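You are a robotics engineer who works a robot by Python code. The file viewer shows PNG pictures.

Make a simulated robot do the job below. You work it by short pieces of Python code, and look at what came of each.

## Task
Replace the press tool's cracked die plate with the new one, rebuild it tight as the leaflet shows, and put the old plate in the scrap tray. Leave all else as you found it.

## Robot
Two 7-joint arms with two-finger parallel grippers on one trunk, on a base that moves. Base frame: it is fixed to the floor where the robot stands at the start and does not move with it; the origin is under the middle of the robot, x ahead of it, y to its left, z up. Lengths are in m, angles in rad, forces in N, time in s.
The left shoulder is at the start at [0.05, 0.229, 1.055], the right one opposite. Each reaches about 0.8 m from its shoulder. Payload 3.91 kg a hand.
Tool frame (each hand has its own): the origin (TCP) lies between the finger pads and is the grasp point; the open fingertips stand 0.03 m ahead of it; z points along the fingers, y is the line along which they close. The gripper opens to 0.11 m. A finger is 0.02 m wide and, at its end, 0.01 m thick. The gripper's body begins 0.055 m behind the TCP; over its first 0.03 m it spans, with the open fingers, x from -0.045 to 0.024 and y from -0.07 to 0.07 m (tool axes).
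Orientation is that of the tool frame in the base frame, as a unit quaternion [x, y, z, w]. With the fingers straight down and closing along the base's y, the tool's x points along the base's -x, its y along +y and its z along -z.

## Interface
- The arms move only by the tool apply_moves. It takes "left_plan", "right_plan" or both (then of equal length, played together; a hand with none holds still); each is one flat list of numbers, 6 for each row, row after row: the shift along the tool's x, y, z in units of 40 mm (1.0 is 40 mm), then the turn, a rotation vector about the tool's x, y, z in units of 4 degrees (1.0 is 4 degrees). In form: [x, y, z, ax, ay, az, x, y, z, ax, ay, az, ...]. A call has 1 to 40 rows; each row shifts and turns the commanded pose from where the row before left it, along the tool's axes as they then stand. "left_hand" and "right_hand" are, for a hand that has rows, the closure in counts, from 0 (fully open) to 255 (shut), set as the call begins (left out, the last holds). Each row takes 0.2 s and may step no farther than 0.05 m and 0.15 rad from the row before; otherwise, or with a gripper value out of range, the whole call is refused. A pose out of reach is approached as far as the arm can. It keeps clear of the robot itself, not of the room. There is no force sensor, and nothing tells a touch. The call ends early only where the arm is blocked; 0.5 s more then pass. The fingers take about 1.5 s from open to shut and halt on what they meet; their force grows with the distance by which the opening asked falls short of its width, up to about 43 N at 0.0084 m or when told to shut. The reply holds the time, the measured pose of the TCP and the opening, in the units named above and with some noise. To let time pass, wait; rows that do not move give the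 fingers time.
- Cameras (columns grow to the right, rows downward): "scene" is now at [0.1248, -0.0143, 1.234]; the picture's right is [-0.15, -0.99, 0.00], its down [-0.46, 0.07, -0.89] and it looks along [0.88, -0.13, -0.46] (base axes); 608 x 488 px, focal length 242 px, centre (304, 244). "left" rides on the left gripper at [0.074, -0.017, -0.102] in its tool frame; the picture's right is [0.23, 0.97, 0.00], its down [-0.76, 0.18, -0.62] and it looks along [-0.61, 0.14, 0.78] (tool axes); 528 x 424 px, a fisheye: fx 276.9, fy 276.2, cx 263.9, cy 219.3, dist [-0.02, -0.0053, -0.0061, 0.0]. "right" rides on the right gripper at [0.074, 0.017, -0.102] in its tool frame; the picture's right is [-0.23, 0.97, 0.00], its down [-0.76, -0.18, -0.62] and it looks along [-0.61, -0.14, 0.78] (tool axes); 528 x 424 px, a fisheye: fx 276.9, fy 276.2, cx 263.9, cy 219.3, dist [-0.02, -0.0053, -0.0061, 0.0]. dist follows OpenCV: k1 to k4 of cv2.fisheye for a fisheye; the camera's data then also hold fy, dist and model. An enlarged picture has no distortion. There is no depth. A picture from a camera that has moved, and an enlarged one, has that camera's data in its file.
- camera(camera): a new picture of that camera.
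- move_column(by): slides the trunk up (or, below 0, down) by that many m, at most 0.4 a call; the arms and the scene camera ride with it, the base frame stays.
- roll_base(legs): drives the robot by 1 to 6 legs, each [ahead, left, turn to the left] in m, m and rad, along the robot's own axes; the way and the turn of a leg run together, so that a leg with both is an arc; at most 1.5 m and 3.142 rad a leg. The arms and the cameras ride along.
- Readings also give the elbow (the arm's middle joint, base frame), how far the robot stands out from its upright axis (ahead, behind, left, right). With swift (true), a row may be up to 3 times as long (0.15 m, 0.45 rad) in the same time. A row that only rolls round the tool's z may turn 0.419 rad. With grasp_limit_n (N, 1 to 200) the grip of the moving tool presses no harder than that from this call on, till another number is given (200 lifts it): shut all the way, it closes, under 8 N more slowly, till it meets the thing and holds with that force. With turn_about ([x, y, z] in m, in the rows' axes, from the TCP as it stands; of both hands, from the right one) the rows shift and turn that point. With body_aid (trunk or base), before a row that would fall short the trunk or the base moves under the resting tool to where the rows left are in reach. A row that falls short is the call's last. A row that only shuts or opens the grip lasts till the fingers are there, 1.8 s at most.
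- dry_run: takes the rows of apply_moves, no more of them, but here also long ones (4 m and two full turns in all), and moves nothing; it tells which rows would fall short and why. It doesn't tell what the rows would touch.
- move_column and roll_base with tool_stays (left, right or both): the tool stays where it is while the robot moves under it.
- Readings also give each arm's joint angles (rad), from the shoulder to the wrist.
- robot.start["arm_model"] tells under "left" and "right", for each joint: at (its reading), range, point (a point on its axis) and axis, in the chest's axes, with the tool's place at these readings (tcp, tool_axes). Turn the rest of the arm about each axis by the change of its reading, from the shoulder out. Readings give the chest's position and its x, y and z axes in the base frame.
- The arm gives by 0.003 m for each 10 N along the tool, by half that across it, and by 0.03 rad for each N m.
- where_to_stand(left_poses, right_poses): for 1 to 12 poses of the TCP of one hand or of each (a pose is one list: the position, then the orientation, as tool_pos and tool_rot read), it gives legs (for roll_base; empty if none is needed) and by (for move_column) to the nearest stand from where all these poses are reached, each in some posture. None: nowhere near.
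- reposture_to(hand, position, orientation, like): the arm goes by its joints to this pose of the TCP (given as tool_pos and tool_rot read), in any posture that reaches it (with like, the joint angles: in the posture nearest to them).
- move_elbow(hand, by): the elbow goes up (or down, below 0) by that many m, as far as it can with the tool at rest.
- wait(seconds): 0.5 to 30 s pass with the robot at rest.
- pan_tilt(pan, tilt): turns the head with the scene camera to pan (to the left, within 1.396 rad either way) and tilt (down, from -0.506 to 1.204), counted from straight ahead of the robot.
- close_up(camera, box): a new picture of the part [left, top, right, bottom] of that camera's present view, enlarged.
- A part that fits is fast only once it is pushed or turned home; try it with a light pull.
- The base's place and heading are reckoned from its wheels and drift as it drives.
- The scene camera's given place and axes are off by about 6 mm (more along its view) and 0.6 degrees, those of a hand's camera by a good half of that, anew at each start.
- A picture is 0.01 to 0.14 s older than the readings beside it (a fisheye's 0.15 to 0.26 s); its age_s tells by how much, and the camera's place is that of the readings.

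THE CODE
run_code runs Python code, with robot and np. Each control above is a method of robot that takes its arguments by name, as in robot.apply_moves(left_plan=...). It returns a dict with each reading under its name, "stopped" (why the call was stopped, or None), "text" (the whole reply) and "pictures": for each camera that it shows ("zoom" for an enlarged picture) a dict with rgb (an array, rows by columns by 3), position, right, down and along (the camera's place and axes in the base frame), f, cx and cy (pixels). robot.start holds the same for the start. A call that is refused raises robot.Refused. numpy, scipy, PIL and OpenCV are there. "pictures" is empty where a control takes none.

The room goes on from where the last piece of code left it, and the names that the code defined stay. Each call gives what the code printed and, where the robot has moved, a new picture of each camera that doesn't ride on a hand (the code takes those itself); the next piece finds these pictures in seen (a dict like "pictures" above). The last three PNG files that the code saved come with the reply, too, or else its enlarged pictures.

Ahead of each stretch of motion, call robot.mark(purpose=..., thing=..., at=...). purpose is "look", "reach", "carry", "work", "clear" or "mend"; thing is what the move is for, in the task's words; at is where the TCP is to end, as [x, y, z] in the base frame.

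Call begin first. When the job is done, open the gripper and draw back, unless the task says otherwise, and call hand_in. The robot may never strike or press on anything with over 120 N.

Request:
begin()

```text
The code runs in /workdir/runs/start0.
time: 0.0
left_tool_pos: [0.3916, 0.1421, 1.0022]
left_tool_rot: [0.001, 1.0, 0.0, 0.0]
left_opening: 0.1101
left_joint angles: [1.653, 0.674, -1.21, 1.941, -1.353, 1.927, -1.824]
left_elbow: [0.3032, 0.4073, 1.0838]
right_tool_pos: [0.3899, -0.5462, 1.0379]
right_tool_rot: [0.0, 1.0, 0.0, -0.001]
right_opening: 0.11
right_joint angles: [2.117, 0.017, 1.663, 1.381, 1.016, 1.581, 1.765]
right_elbow: [0.3161, -0.2558, 1.2135]
trunk travel left (down, up): [-0.275, 0.228]
robot x, y, heading: [0.0024, -0.0004, -0.003]
stands out: [0.437, 0.295, 0.475, 0.615]
chest position: [0.0003, -0.0003, 1.0554]
chest axes: [[1.0, 0.0, 0.0], [0.0, 1.0, 0.0], [0.0, 0.0, 1.0]]
head pan, tilt: [-0.148, 0.482]
at 0 s; pictures: scene
```

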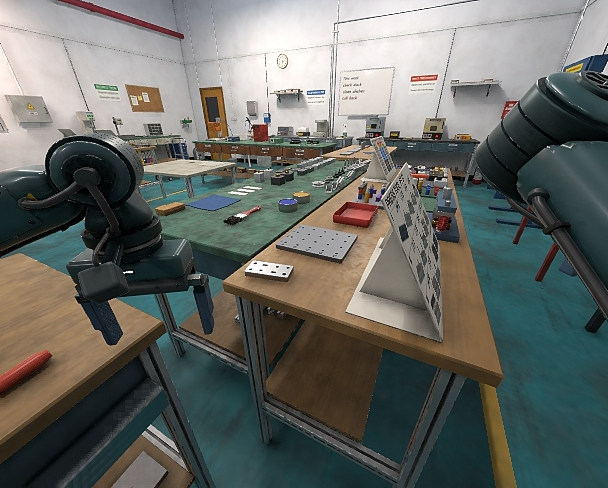

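```python
import json
print({k:v for k,v in robot.start.items() if k not in ('pictures','text')})
p=robot.start['pictures']['scene']
print({k:v for k,v in p.items() if k!='rgb'})
r=robot.close_up(camera='scene',box=[220,150,480,360])
print(r['text'])
```

```text
{'stopped': None, 'time': 0.0, 'left_tool_pos': [0.3916, 0.1421, 1.0022], 'left_tool_rot': [0.001, 1.0, 0.0, 0.0], 'left_opening': 0.1101, 'left_joint angles': [1.653, 0.674, -1.21, 1.941, -1.353, 1.927, -1.824], 'left_elbow': [0.3032, 0.4073, 1.0838], 'right_tool_pos': [0.3899, -0.5462, 1.0379], 'right_tool_rot': [0.0, 1.0, 0.0, -0.001], 'right_opening': 0.11, 'right_joint angles': [2.117, 0.017, 1.663, 1.381, 1.016, 1.581, 1.765], 'right_elbow': [0.3161, -0.2558, 1.2135], 'trunk travel left (down, up)': [-0.275, 0.228], 'robot x, y, heading': [0.0024, -0.0004, -0.003], 'stands out': [0.437, 0.295, 0.475, 0.615], 'chest position': [0.0003, -0.0003, 1.0554], 'chest axes': [[1.0, 0.0, 0.0], [0.0, 1.0, 0.0], [0.0, 0.0, 1.0]], 'head pan, tilt': [-0.148, 0.482], 'arm_model': {'left': {'at': [1.65248, 0.67422, -1.21004, 1.93993, -1.35193, 1.92754, -1.82422], 'range': [[-1.15192, 2.96706], [-0.40143, 2.56563], [-2.56563, 2.56563], [0.03491, 2.51327], [-2.86234, 2.86234], [-2.00713, 2.00713], [-3.00197, 3.00197]], 'point': [[0.05, 0.1646, 0.0], [0.05, 0.229, 0.0], [0.1224, 0.2871, 0.0059], [0.3024, 0.4079, 0.0278], [0.3435, 0.3272, 0.0654], [0.3915, 0.1422, 0.1367], [0.3915, 0.1422, 0.0817]], 'axis': [[0.0, -1.0, 0.0], [-0.0816, 0.0, 0.9967], [-0.7786, -0.6242, -0.0638], [0.296, -0.2758, -0.9145], [-0.2351, 0.9069, -0.3495], [0.968, 0.251, 0.0002], [-0.0003, 0.0003, 1.0]], 'slides': [False, False, False, False, False, False, False], 'tcp': [0.3915, 0.1421, -0.0533], 'tool_axes': [[-1.0, -0.0002, -0.0003], [-0.0002, 1.0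, -0.0003], [0.0003, -0.0003, -1.0]]}, 'right': {'at': [2.11691, 0.0178, 1.66347, 1.38125, 1.01631, 1.58127, 1.764], 'range': [[-1.15192, 2.96706], [-0.40143, 2.56563], [-2.56563, 2.56563], [0.03491, 2.51327], [-2.86234, 2.86234], [-2.00713, 2.00713], [-3.00197, 3.00197]], 'point': [[0.05, -0.1646, 0.0], [0.05, -0.229, 0.0], [0.1295, -0.2307, 0.0483], [0.3155, -0.2544, 0.1592], [0.3507, -0.3452, 0.1708], [0.3902, -0.5454, 0.1731], [0.3902, -0.5454, 0.1181]], 'axis': [[0.0, -1.0, 0.0], [0.5194, 0.0, -0.8545], [0.8544, -0.0178, 0.5193], [0.5186, 0.0925, -0.85], [0.1933, -0.9811, 0.0111], [0.9811, 0.1933, 0.0003], [0.0004, -0.0006, -1.0]], 'slides': [False, False, False, False, False, False, False], 'tcp': [0.3902, -0.5455, -0.0169], 'tool_axes': [[-1.0, -0.0014, -0.0004], [-0.0014, 1.0, -0.0006], [0.0004, -0.0006, -1.0]]}}}
{'position': array([ 0.1248, -0.0143,  1.234 ]), 'right': array([-0.1474, -0.9891,  0.    ]), 'down': array([-0.4581,  0.0683, -0.8863]), 'along': array([ 0.8766, -0.1306, -0.4632]), 'f': 241.7, 'cx': 304.0, 'cy': 244.0, 'age_s': 0.103}
2.32 times; it has an f, cx and cy of its own
at 0 s; pictures: 002_zoom.png
```

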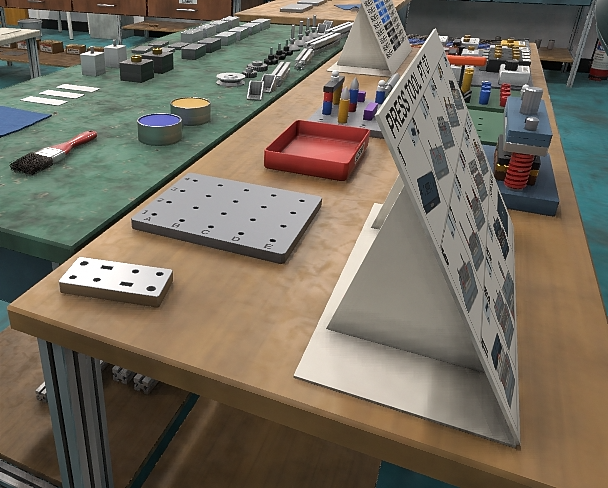

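```python
from PIL import Image
def save(p,name):
    Image.fromarray(p['rgb']).save(name)
r=robot.close_up(camera='scene',box=[340,160,480,272]); save(r['pictures']['zoom'],'a.png')
rl=robot.camera(camera='left'); save(rl['pictures']['left'],'l.png')
rr=robot.camera(camera='right'); save(rr['pictures']['right'],'r.png')
print({k:v for k,v in rr['pictures']['right'].items() if k!='rgb'})
```

```text
{'position': array([ 0.3157, -0.528 ,  1.1415]), 'right': array([ 0.2265,  0.9741, -0.0012]), 'down': array([ 0.7609, -0.1762,  0.6245]), 'along': array([ 0.608 , -0.1423, -0.7811]), 'f': 276.9, 'cx': 263.9, 'cy': 219.3, 'fy': 276.2, 'dist': array([-0.02  , -0.0053, -0.0061,  0.    ]), 'model': 'fisheye', 'age_s': 0.159}
at 0 s; pictures: a.png, l.png, r.png
```

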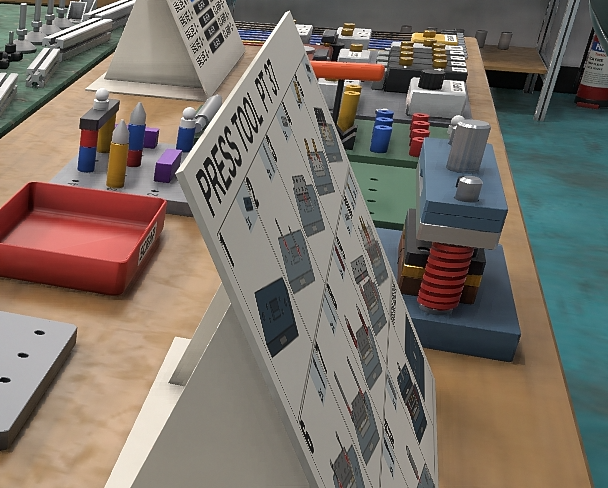

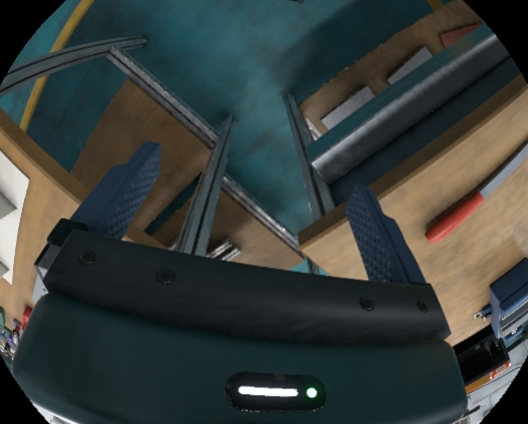

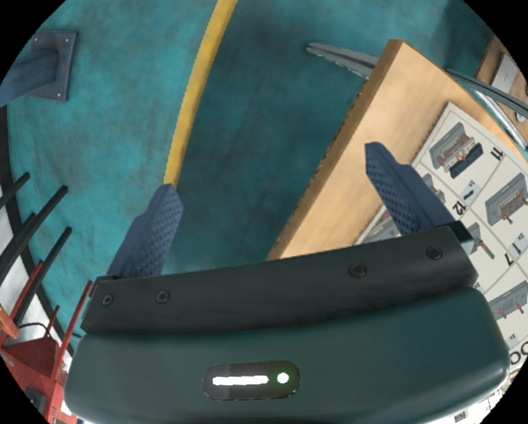

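```python
import cv2
from scipy.spatial.transform import Rotation as Rot
np.set_printoptions(precision=4,suppress=True,linewidth=160)
def ray(p,u,v):
    if p.get('model')=='fisheye':
        K=np.array([[p['f'],0,p['cx']],[0,p['fy'],p['cy']],[0,0,1.]])
        x,y=cv2.fisheye.undistortPoints(np.array([[[u,v]]],float),K,np.array(p['dist'],float))[0,0]
    else:
        x=(u-p['cx'])/p['f']; y=(v-p['cy'])/p.get('fy',p['f'])
    d=np.array(p['along'])+x*np.array(p['right'])+y*np.array(p['down'])
    return d/np.linalg.norm(d)
def onz(p,u,v,z):
    d=ray(p,u,v); o=np.array(p['position']); return o+d*(z-o[2])/d[2]
def proj(p,X):
    d=np.array(X,float)-np.array(p['position'])
    x,y,z=d@p['right'],d@p['down'],d@p['along']
    if p.get('model')=='fisheye':
        r=np.hypot(x,y); th=np.arctan2(r,z); k=p['dist']
        td=th*(1+k[0]*th**2+k[1]*th**4+k[2]*th**6+k[3]*th**8)
        s=td/max(r,1e-9)
        return np.array([p['cx']+p['f']*x*s,p['cy']+p['fy']*y*s])
    return np.array([p['cx']+p['f']*x/z,p['cy']+p.get('fy',p['f'])*y/z])
def tri(obs):
    A=np.zeros((3,3));b=np.zeros(3)
    for p,u,v in obs:
        d=ray(p,u,v);M=np.eye(3)-np.outer(d,d);A+=M;b+=M@np.array(p['position'])
    X=np.linalg.solve(A,b)
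    return X,[np.round(proj(p,X)-[u,v],1) for p,u,v in obs]
S0=robot.start['pictures']['scene']; R0=rr['pictures']['right']; L0=rl['pictures']['left']
print(onz(S0,266,444,0))
print(tri([(S0,502,376),(R0,402,41)]))
for z in (0.75,0.8,0.85,0.9):
    print(z,onz(S0,224,283,z),onz(S0,502,376,z),onz(S0,449,168,z))
robot.mark(purpose='look',thing='floor beside the bench',at=[0.39,-0.546,1.038])
r=robot.pan_tilt(pan=-0.95,tilt=0.75)
print(r['text'])
```

```text
[0.6618 0.0697 0.    ]
(array([ 0.3346, -0.3823,  0.8479]), [array([-2., -2.]), array([-1.4, -2.8])])
0.75 [0.8046 0.1516 0.75  ] [ 0.3832 -0.476   0.75  ] [ 2.5701 -1.9697  0.75  ]
0.8 [0.7344 0.1345 0.8   ] [ 0.3565 -0.4283  0.8   ] [ 2.3175 -1.7677  0.8   ]
0.85 [0.6642 0.1173 0.85  ] [ 0.3298 -0.3806  0.85  ] [ 2.0649 -1.5657  0.85  ]
0.9 [0.5939 0.1002 0.9   ] [ 0.3031 -0.3329  0.9   ] [ 1.8123 -1.3637  0.9   ]
time: 1.5
left_tool_pos: [0.3916, 0.1421, 1.0022]
left_tool_rot: [0.001, 1.0, 0.0, 0.0]
left_opening: 0.1101
left_joint angles: [1.653, 0.674, -1.21, 1.941, -1.353, 1.927, -1.824]
left_elbow: [0.3032, 0.4073, 1.0838]
right_tool_pos: [0.3899, -0.5461, 1.0379]
right_tool_rot: [0.0, 1.0, 0.0, -0.001]
right_opening: 0.11
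right_joint angles: [2.117, 0.017, 1.663, 1.381, 1.016, 1.581, 1.765]
right_elbow: [0.3161, -0.2558, 1.2135]
trunk travel left (down, up): [-0.275, 0.228]
robot x, y, heading: [0.0024, -0.0004, -0.003]
stands out: [0.437, 0.295, 0.475, 0.615]
chest position: [0.0003, -0.0003, 1.0554]
chest axes: [[1.0, 0.0, 0.0], [0.0, 1.0, 0.0], [0.0, 0.0, 1.0]]
head pan, tilt: [-0.949, 0.75]
at 2 s; pictures: scene
```

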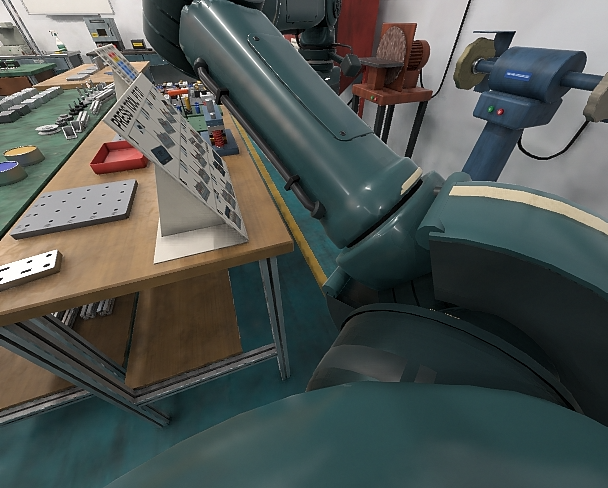

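```python
S1=seen['scene']
C0=np.array([0.332,-0.381]); 
for nm,(u,v) in dict(plate1=(77,33),plate2=(68,100),plate3=(30,95),line1=(228,0),line2=(172,183),wall1=(3,110),wall2=(10,200),wall3=(30,275),wall4=(65,335),leg1=(66,187),leg2=(70,229),leg3=(27,175),benchleg=(310,47)).items():
    X=onz(R0,u,v,0); d=X[:2]-C0
    print(nm,X, 'along',round(d@[0.826,-0.564],3),'in',round(d@[0.564,0.826],3))
for nm,(u,v,z) in dict(press=(458,242,0.85),tray=(352,224,0.85),newplate=(270,275,0.85),peg=(315,245,0.85),leafl=(443,343,0.85),leafl2=(346,311,0.85),b=(160,318,0.85),b2=(17,256,0.85),far=(449,168,0.85)).items():
    X=onz(S0,u,v,z); d=X[:2]-C0
    print(nm,X, 'along',round(d@[0.826,-0.564],3),'in',round(d@[0.564,0.826],3))
print('robot',-C0@[0.826,-0.564],-C0@[0.564,0.826])
r=robot.close_up(camera='scene',box=[120,60,280,188]); save(r['pictures']['zoom'],'a.png')
r=robot.close_up(camera='right',box=[330,80,528,320]); save(r['pictures']['zoom'],'b.png')
```

```text
plate1 [-0.033  -1.3114  0.    ] along 0.223 in -0.974
plate2 [ 0.2591 -1.4995  0.    ] along 0.571 in -0.965
plate3 [ 0.0957 -1.7572  0.    ] along 0.581 in -1.27
line1 [ 0.1301 -0.6265  0.    ] along -0.028 in -0.317
line2 [ 0.8747 -1.1296  0.    ] along 0.871 in -0.312
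wall1 [ 0.0376 -2.0633  0.    ] along 0.706 in -1.556
wall2 [ 0.6073 -2.5089  0.    ] along 1.428 in -1.602
wall3 [ 1.368  -3.1052  0.    ] along 2.392 in -1.666
wall4 [ 2.5292 -3.7559  0.    ] along 3.718 in -1.548
leg1 [ 0.703  -1.8173  0.    ] along 1.117 in -0.977
leg2 [ 0.9922 -2.0219  0.    ] along 1.471 in -0.983
leg3 [ 0.5137 -2.119   0.    ] along 1.13 in -1.333
benchleg [ 0.3995 -0.363   0.    ] along 0.046 in 0.053
press [ 0.7873 -0.6556  0.85  ] along 0.531 in 0.03
tray [ 0.9967 -0.342   0.85  ] along 0.527 in 0.407
newplate [ 0.683  -0.0028  0.85  ] along 0.077 in 0.51
peg [ 0.8387 -0.1585  0.85  ] along 0.293 in 0.47
leafl [ 0.4056 -0.3264  0.85  ] along 0.03 in 0.087
leafl2 [ 0.517  -0.1679  0.85  ] along 0.033 in 0.28
b [0.5556 0.2364 0.85  ] along -0.163 in 0.636
b2 [0.9038 0.7786 0.85  ] along -0.182 in 1.28
far [ 2.0649 -1.5657  0.85  ] along 2.1 in -0.001
robot -0.48911599999999994 0.127458
at 2 s; pictures: a.png, b.png
```

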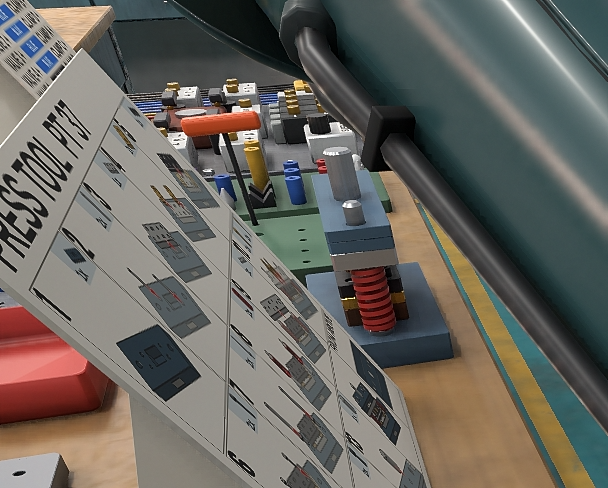

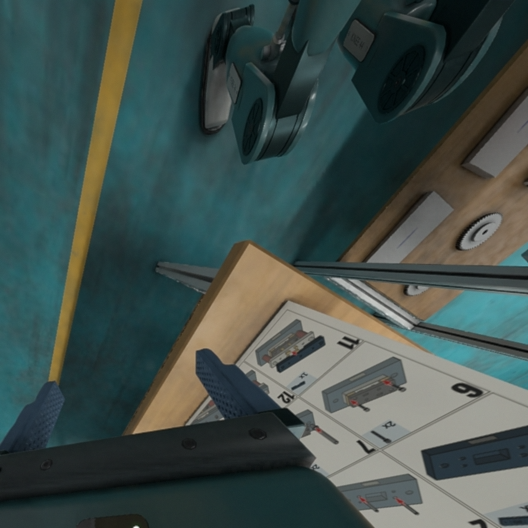

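```python
r=robot.close_up(camera='right',box=[0,0,330,200]); save(r['pictures']['zoom'],'a.png'); Z=r['pictures']['zoom']
print({k:v for k,v in Z.items() if k!='rgb'},Z['rgb'].shape)
h,w=Z['rgb'].shape[:2]
for u,v in [(0,0),(w/2,0),(w,0),(0,h/2)]:
    print(onz(Z,u,v,0))
r=robot.close_up(camera='left',box=[100,0,428,200]); save(r['pictures']['zoom'],'b.png')
```

```text
{'position': array([ 0.3157, -0.5279,  1.1415]), 'right': array([ 0.2264,  0.9741, -0.0011]), 'down': array([ 0.7609, -0.1762,  0.6245]), 'along': array([ 0.608 , -0.1423, -0.7811]), 'f': 213.8, 'cx': 458.4, 'cy': 458.4, 'age_s': 0.155} (528, 528, 3)
[-0.4976 -1.5267  0.    ]
[-0.3465 -0.8782  0.    ]
[-0.1956 -0.2304  0.    ]
[-0.1669 -2.2832  0.    ]
at 2 s; pictures: a.png, b.png
```

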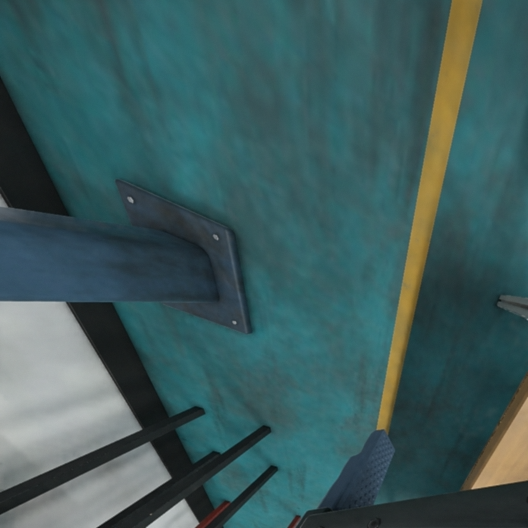

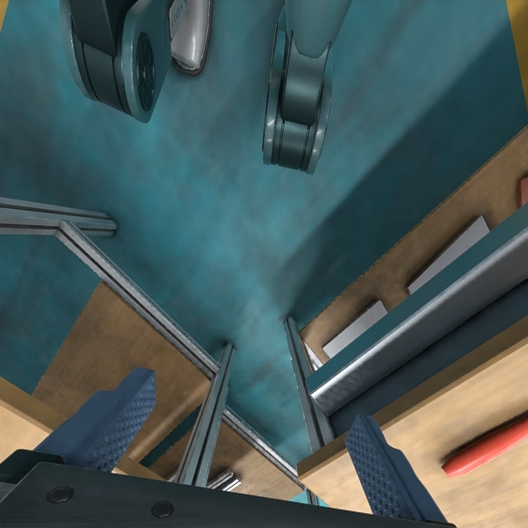

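```python
robot.mark(purpose='look',thing='leaflet',at=[0.45,-0.57,1.0])
r=robot.pan_tilt(pan=0.0,tilt=0.55)
r=robot.roll_base(legs=[[-0.485,-0.42,0.975],[0,-0.62,0]])
print(r['text'])
```

```text
time: 12.8
left_tool_pos: [0.3927, -0.5023, 1.0015]
left_tool_rot: [-0.468, 0.884, 0.0, 0.0]
left_opening: 0.1101
left_joint angles: [1.653, 0.674, -1.21, 1.939, -1.353, 1.927, -1.824]
left_elbow: [0.1254, -0.4284, 1.0835]
right_tool_pos: [0.9605, -0.8902, 1.0387]
right_tool_rot: [-0.468, 0.884, 0.0, 0.001]
right_opening: 0.11
right_joint angles: [2.117, 0.017, 1.663, 1.381, 1.016, 1.581, 1.765]
right_elbow: [0.6797, -0.7871, 1.2118]
trunk travel left (down, up): [-0.275, 0.228]
robot x, y, heading: [0.2908, -0.9068, 0.972]
stands out: [0.437, 0.295, 0.475, 0.615]
chest position: [0.2908, -0.9061, 1.0554]
chest axes: [[0.5628, 0.8266, 0.0], [-0.8266, 0.5628, -0.0005], [-0.0004, 0.0003, 1.0]]
head pan, tilt: [0.0, 0.548]
cut short: leg 1
at 13 s; pictures: scene
```

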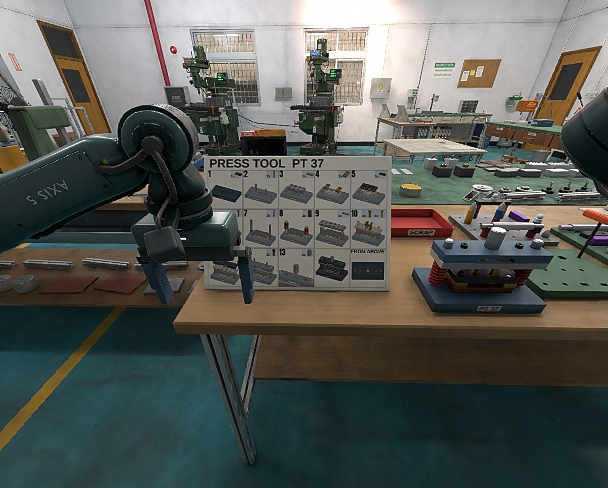

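```python
S2=seen['scene']
def zoom(cam,box,name=None,scale=1):
    r=robot.close_up(camera=cam,box=[int(b) for b in box]); p=r['pictures']['zoom']
    if name:
        im=Image.fromarray(p['rgb'])
        if scale!=1: im=im.resize((int(im.width*scale),int(im.height*scale)),Image.LANCZOS)
        im.save(name)
    return p
Z1=zoom('scene',[200,150,395,300],'a.png',2)
Z2=zoom('scene',[400,195,570,325],'b.png',2)
Z3=zoom('scene',[480,185,608,305],'c.png',1.5)
```

```text
at 13 s; pictures: a.png, b.png, c.png
```

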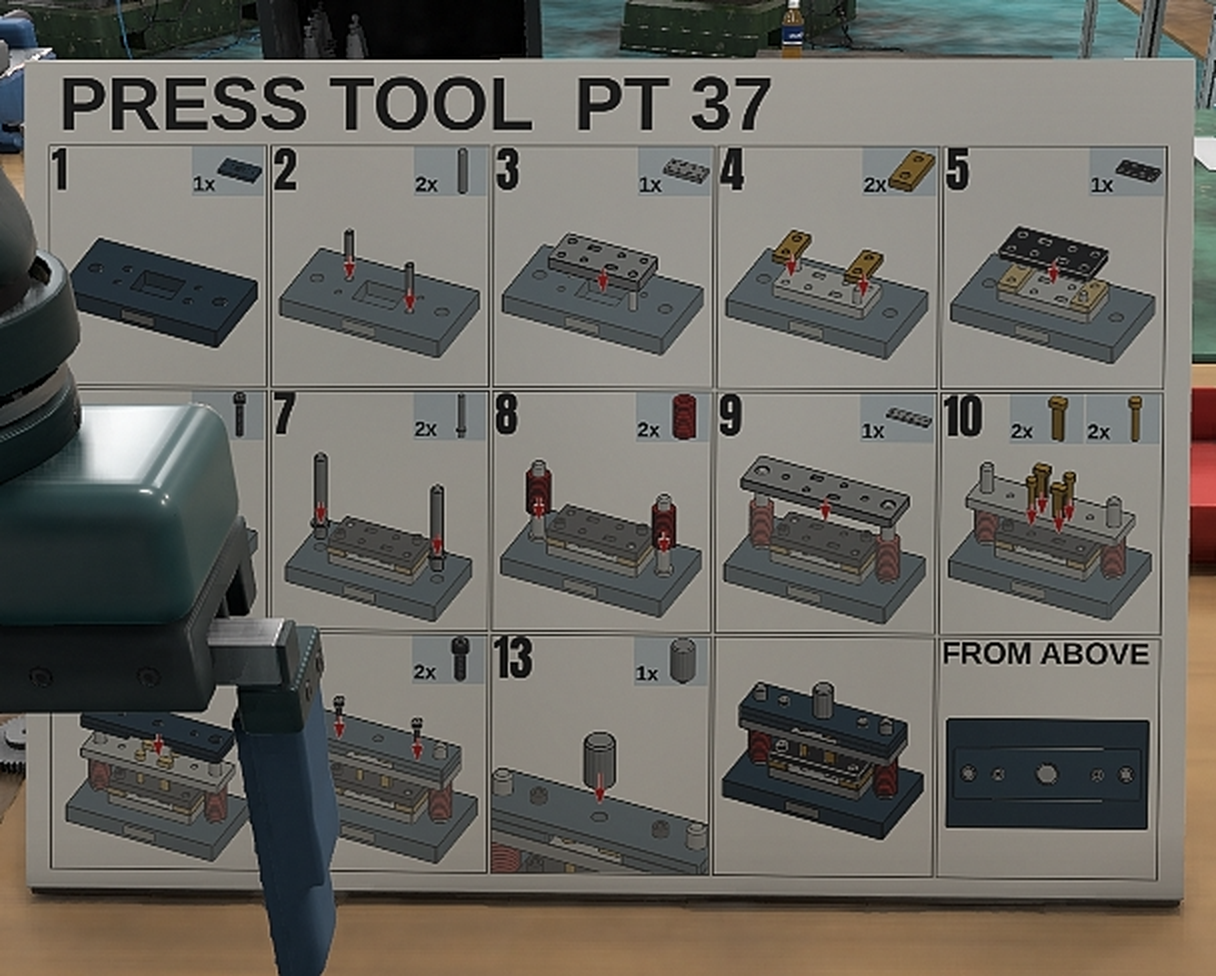

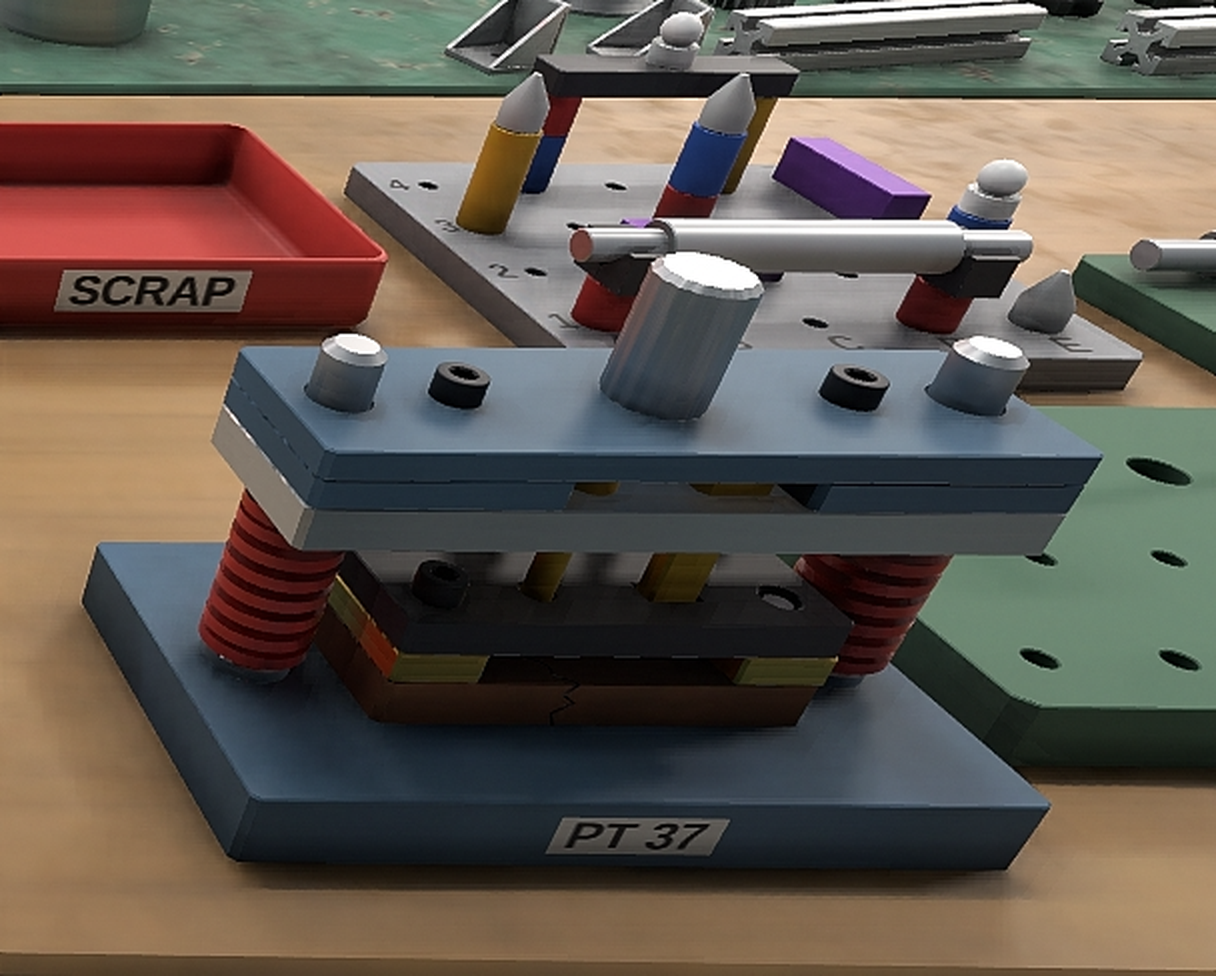

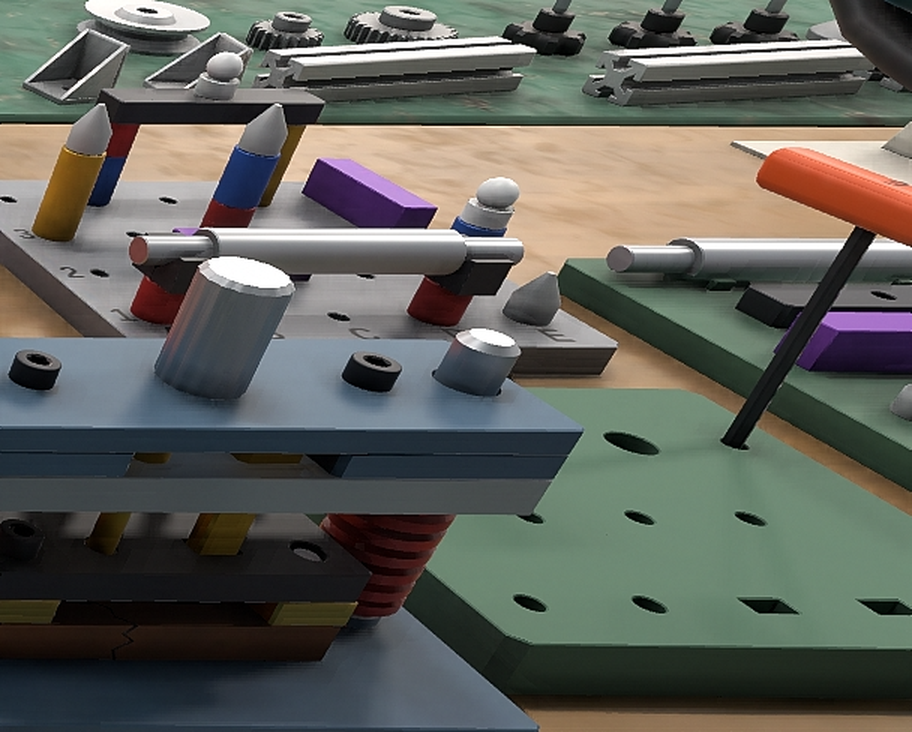

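```python
zoom('scene',[240,168,320,232],'a.png',2)
zoom('scene',[312,168,392,232],'b.png',2)
zoom('scene',[240,228,320,292],'c.png',2)
```

```text
at 13 s; pictures: a.png, b.png, c.png
```

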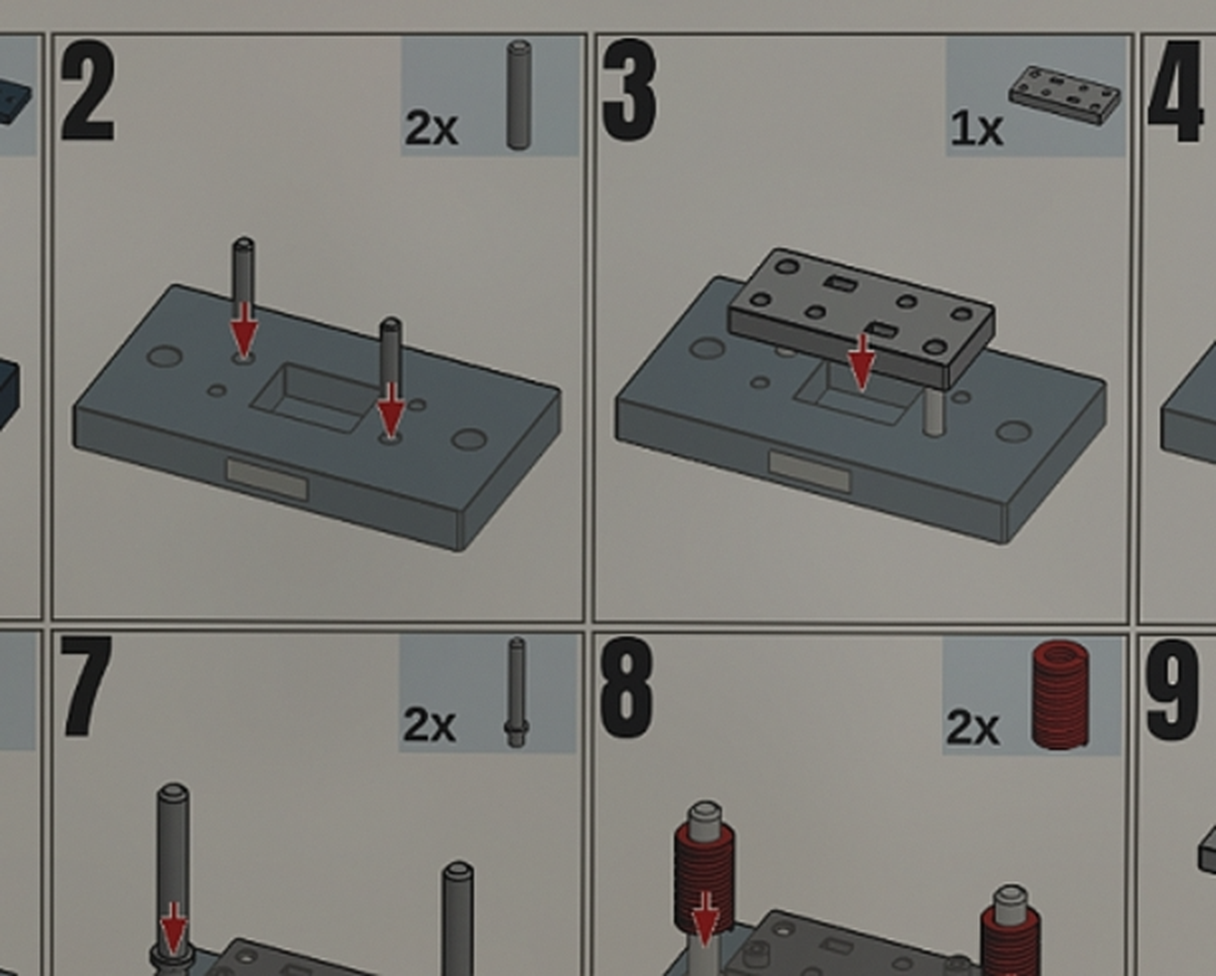

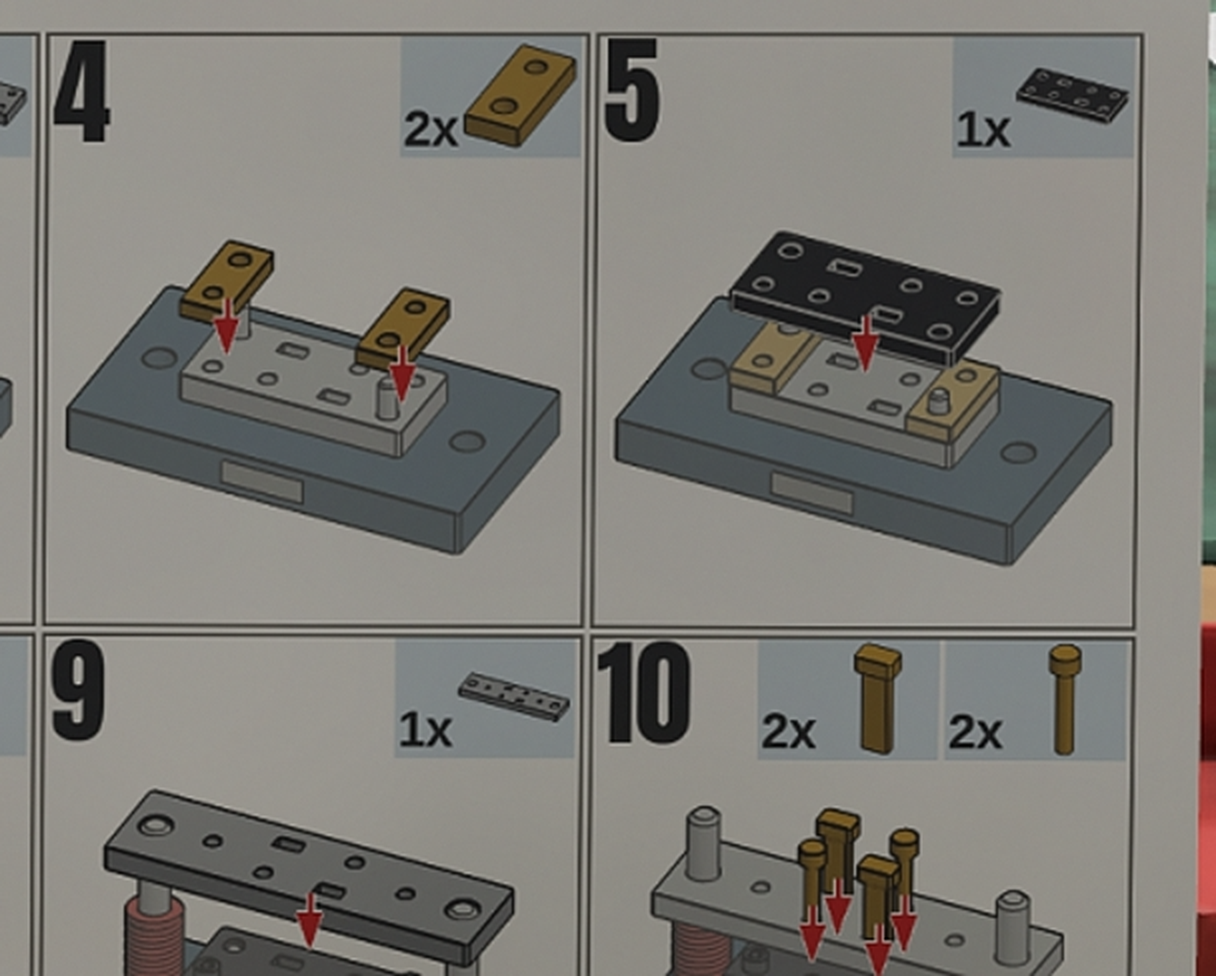

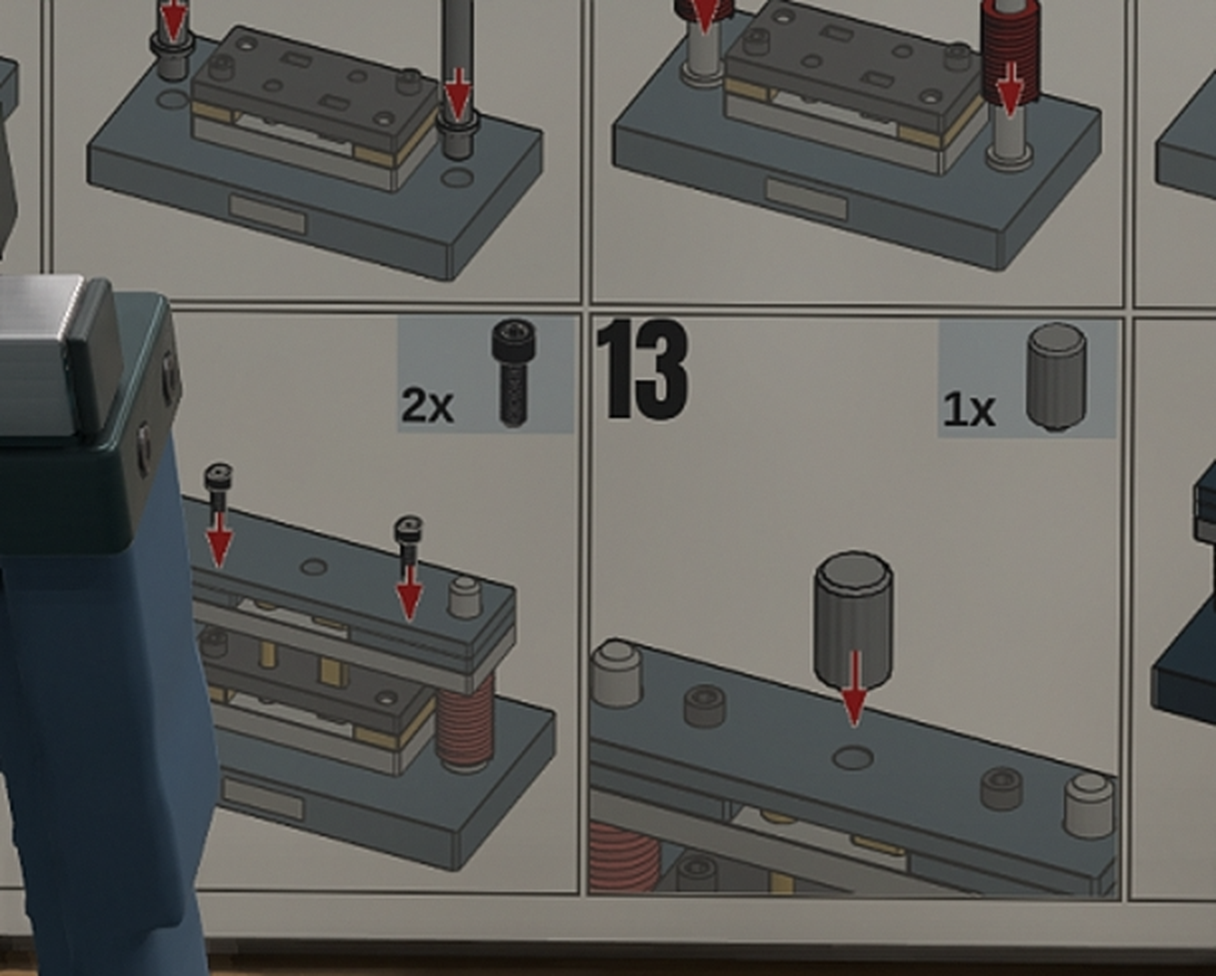

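```python
zoom('scene',[312,206,392,270],'a.png',2)
zoom('scene',[200,228,280,292],'b.png',2)
r=robot.camera(camera='left'); L2=r['pictures']['left']; save(L2,'c.png')
```

```text
at 13 s; pictures: a.png, b.png, c.png
```

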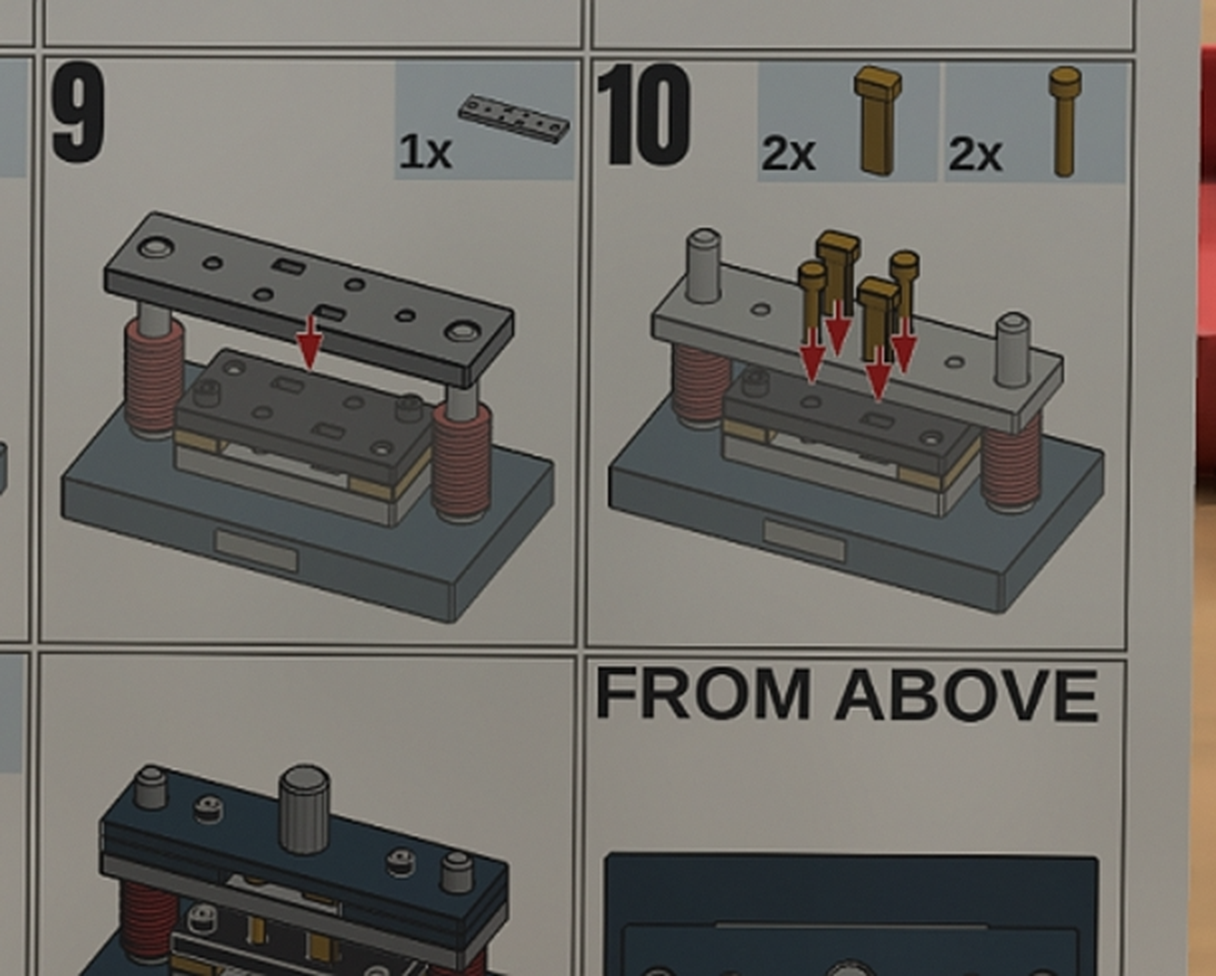

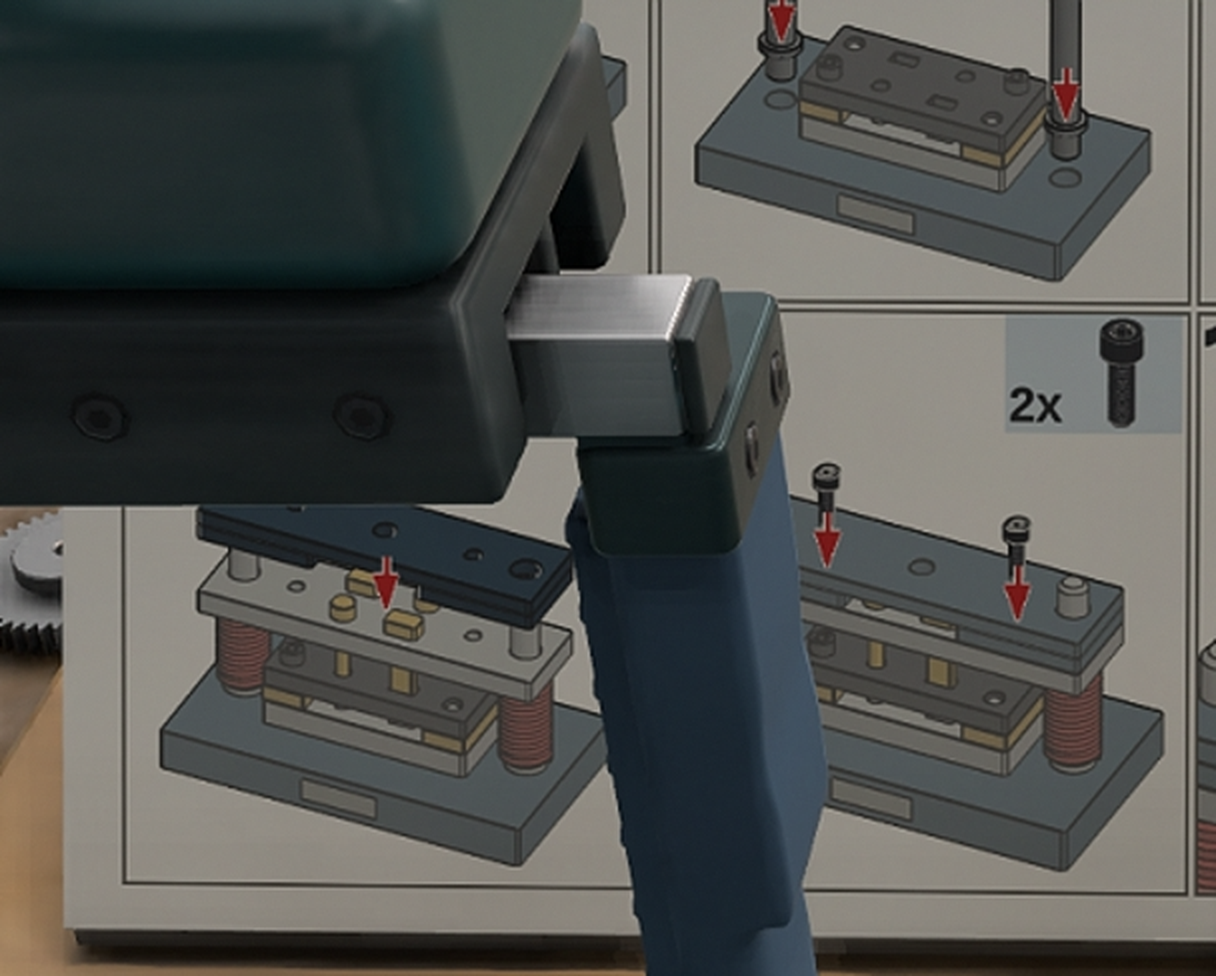

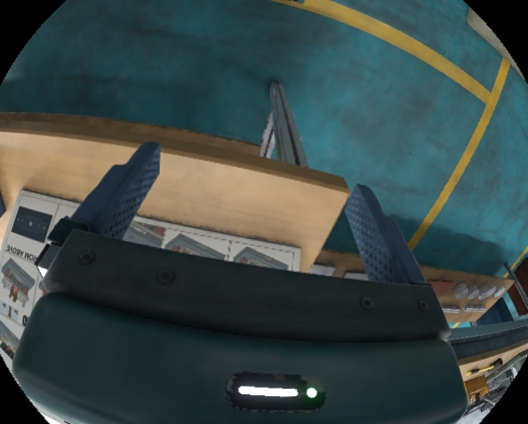

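```python
import datetime
H=0.972
U=np.array([np.sin(H),-np.cos(H),0]); N=np.array([np.cos(H),np.sin(H),0]); ZZ=np.array([0,0,1.])
C0=np.array([0.332,-0.381,0])
def B(X): d=np.array(X)-C0; return np.array([d@U,d@N,d[2]])
def Wd(b): return C0+b[0]*U+b[1]*N+b[2]*ZZ
def onplane(p,u,v,n,X0):
    d=ray(p,u,v);o=np.array(p['position']);return o+d*((np.array(X0)-o)@n)/(d@n)
zt=0.85
print('corner',B(onz(S2,174,322,zt)),B(onz(S2,607,327,zt)))
print('corner by L2',tri([(S2,174,322),(L2,344,178)]))
fl=onz(Z2,232/2,860/2,zt);fr=onz(Z2,1007/2,868/2,zt);print(B(fl),B(fr))
t=onplane(Z2,251/2,798/2,N,fl);print('base top',B(t));bl=onz(Z2,98/2,543/2,t[2]);print(B(bl))
mid=(t+bl)/2
for nm,(u,v) in dict(pl=(354,345),pr=(990,348),shank=(708,272),scl=(460,372),scr=(856,376)).items():
    print(nm,B(onplane(Z2,u/2,v/2,N,mid)))
print('tray fr bottom',B(onz(Z2,365/2,325/2,zt)))
print('leaflet bottom',B(onz(Z1,30/2,893/2,zt)),B(onz(Z1,1183/2,905/2,zt)))
print('leaflet top',B(tri([(S0,406,163),(S2,391.3,156)])[0]), B(tri([(S0,376,202),(S2,204,156)])[0]))
print('rack',B(onz(Z2,1010/2,765/2,zt)))
print('tray S0',[B(onz(S0,u,v,zt+0.03)) for u,v in [(333,215),(370,220),(378,205),(347,201)]])
print('plate S0',[B(onz(S0,u,v,zt+0.014)) for u,v in [(245.3,271),(288.5,276.5),(294.5,266),(253.5,260.7)]])
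```

```text
corner [ 0.0069 -0.0087  0.85  ] [ 0.8434 -0.0203  0.85  ]
corner by L2 (array([ 0.3383, -0.4307,  0.8847]), [array([ 1.9, -0.5]), array([ 3.1, -0.4])])
[0.5253 0.0173 0.85  ] [0.7453 0.0144 0.85  ]
base top [0.5238 0.0173 0.8745]
[0.5266 0.1351 0.8745]
pl [0.5475 0.0762 0.9868]
pr [0.7228 0.0762 0.9859]
shank [0.6352 0.0762 1.0095]
scl [0.5797 0.0762 0.9781]
scr [0.6901 0.0762 0.9769]
tray fr bottom [0.7237 0.3262 0.85  ]
leaflet bottom [0.035  0.0831 0.85  ] [0.4557 0.0771 0.85  ]
leaflet top [0.4604 0.2416 1.1107] [0.0302 0.2489 1.1089]
rack [0.7807 0.0556 0.85  ]
tray S0 [array([0.515 , 0.4861, 0.88  ]), array([0.5261, 0.3375, 0.88  ]), array([0.726 , 0.3444, 0.88  ]), array([0.7222, 0.4897, 0.88  ])]
plate S0 [array([0.0468, 0.5693, 0.864 ]), array([0.0756, 0.4509, 0.864 ]), array([0.1274, 0.4604, 0.864 ]), array([0.1004, 0.5814, 0.864 ])]
at 13 s; pictures: none, as the robot has not moved
```

```python
ZL=zoom('left',[100,0,428,200],'a.png')
ZR=zoom('right',[200,0,528,200],'b.png')
print({k:v for k,v in ZL.items() if k!='rgb'})
```

```text
{'position': array([ 0.3656, -0.5749,  1.1036]), 'right': array([-0.9331,  0.3595, -0.0028]), 'down': array([0.2791, 0.7296, 0.6244]), 'along': array([ 0.2265,  0.5818, -0.7811]), 'f': 267.9, 'cx': 263.6, 'cy': 450.1, 'age_s': 0.19}
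at 13 s; pictures: a.png, b.png
```

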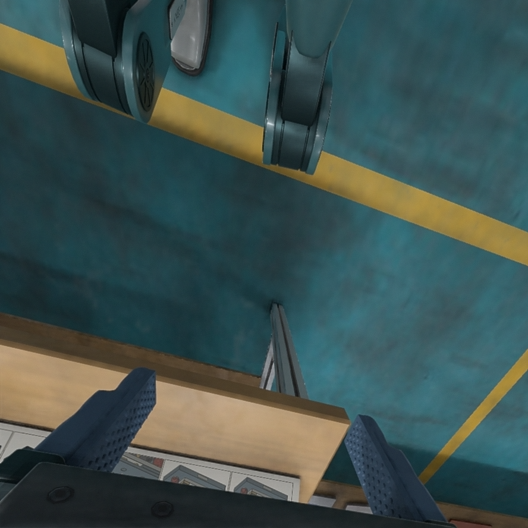

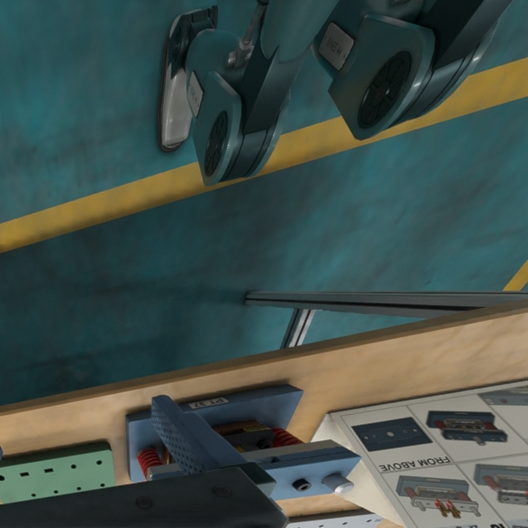

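```python
P0=np.array([0.2908,-0.9068,0])
for o in ([(ZL,295,172),(ZR,375,136)],[(ZL,135,118),(ZR,225,183)],[(ZL,190,72),(ZR,172,150)]):
    X,e=tri(o); d=X-P0; print(d@N,-d@U,d[2],e)
def Rdown(yaw):
    # fingers down, tool -x points along heading yaw (base frame)
    return Rot.from_euler('z',yaw)*Rot.from_quat([0,1,0,0])
yawU=H-np.pi/2
pl=Wd([0.088,0.515,0.885])
print(robot.where_to_stand(left_poses=[list(pl)+list(Rdown(yawU+np.radians(13)).as_quat())])['text'])
```

```text
0.21347369014458634 0.15993787704696466 0.36556941529415243 [array([-0.8,  3. ]), array([ 1.5, -3.5])]
0.21243038893776975 -0.13473910659050387 0.3693695697673437 [array([0.1, 1.6]), array([ 0.2, -1.3])]
0.05461402655932555 -0.12696798044586177 0.004785225692885909 [array([-0.1,  2.4]), array([ 0.2, -2. ])]
legs: [[0.225, 0.0, 0.0], [0.0, 0.0, -1.047]]
by: 0.0
at 13 s; pictures: scene
```

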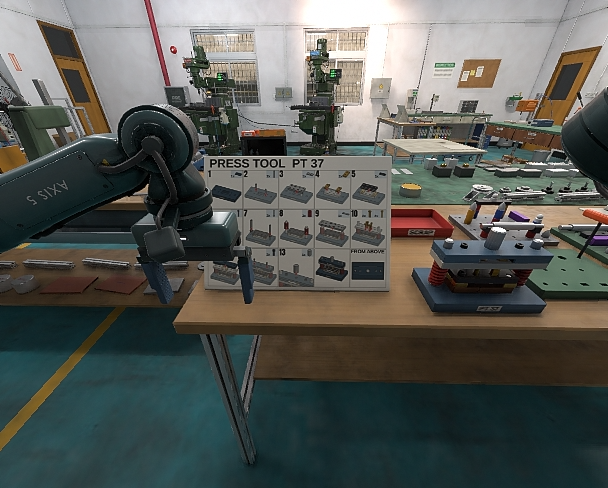

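```python
robot.mark(purpose='reach',thing='new die plate',at=list(Wd([0.088,0.515,0.885])))
r=robot.roll_base(legs=[[0.03,0.62,0],[0.577,0.3205,-1.10]])
print(r['text'],r['stopped'])
st=r
```

```text
time: 22.0
left_tool_pos: [0.5679, 0.0467, 1.0017]
left_tool_rot: [0.059, 0.998, 0.0, 0.001]
left_opening: 0.1101
left_joint angles: [1.653, 0.674, -1.21, 1.939, -1.351, 1.927, -1.824]
left_elbow: [0.5147, 0.3184, 1.084]
right_tool_pos: [0.4865, -0.6351, 1.038]
right_tool_rot: [0.059, 0.998, 0.001, 0.0]
right_opening: 0.11
right_joint angles: [2.117, 0.017, 1.663, 1.381, 1.016, 1.581, 1.765]
right_elbow: [0.4455, -0.3374, 1.2117]
trunk travel left (down, up): [-0.275, 0.228]
robot x, y, heading: [0.1643, -0.0486, -0.119]
stands out: [0.436, 0.295, 0.475, 0.616]
chest position: [0.1625, -0.0479, 1.0545]
chest axes: [[0.9931, -0.1177, 0.0003], [0.1177, 0.9931, 0.0002], [-0.0003, -0.0002, 1.0]]
head pan, tilt: [0.0, 0.548]
cut short: leg 2 None
at 22 s; pictures: scene
```

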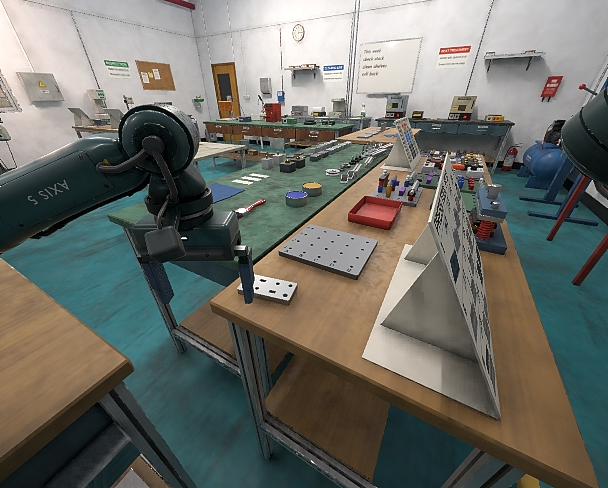

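```python
S3=seen['scene']
Z4=zoom('scene',[220,248,320,328],'a.png',2)
r=robot.camera(camera='left'); L3=r['pictures']['left']; save(L3,'b.png')
print(r['text'])
```

```text
taken
at 22 s; pictures: a.png, b.png
```

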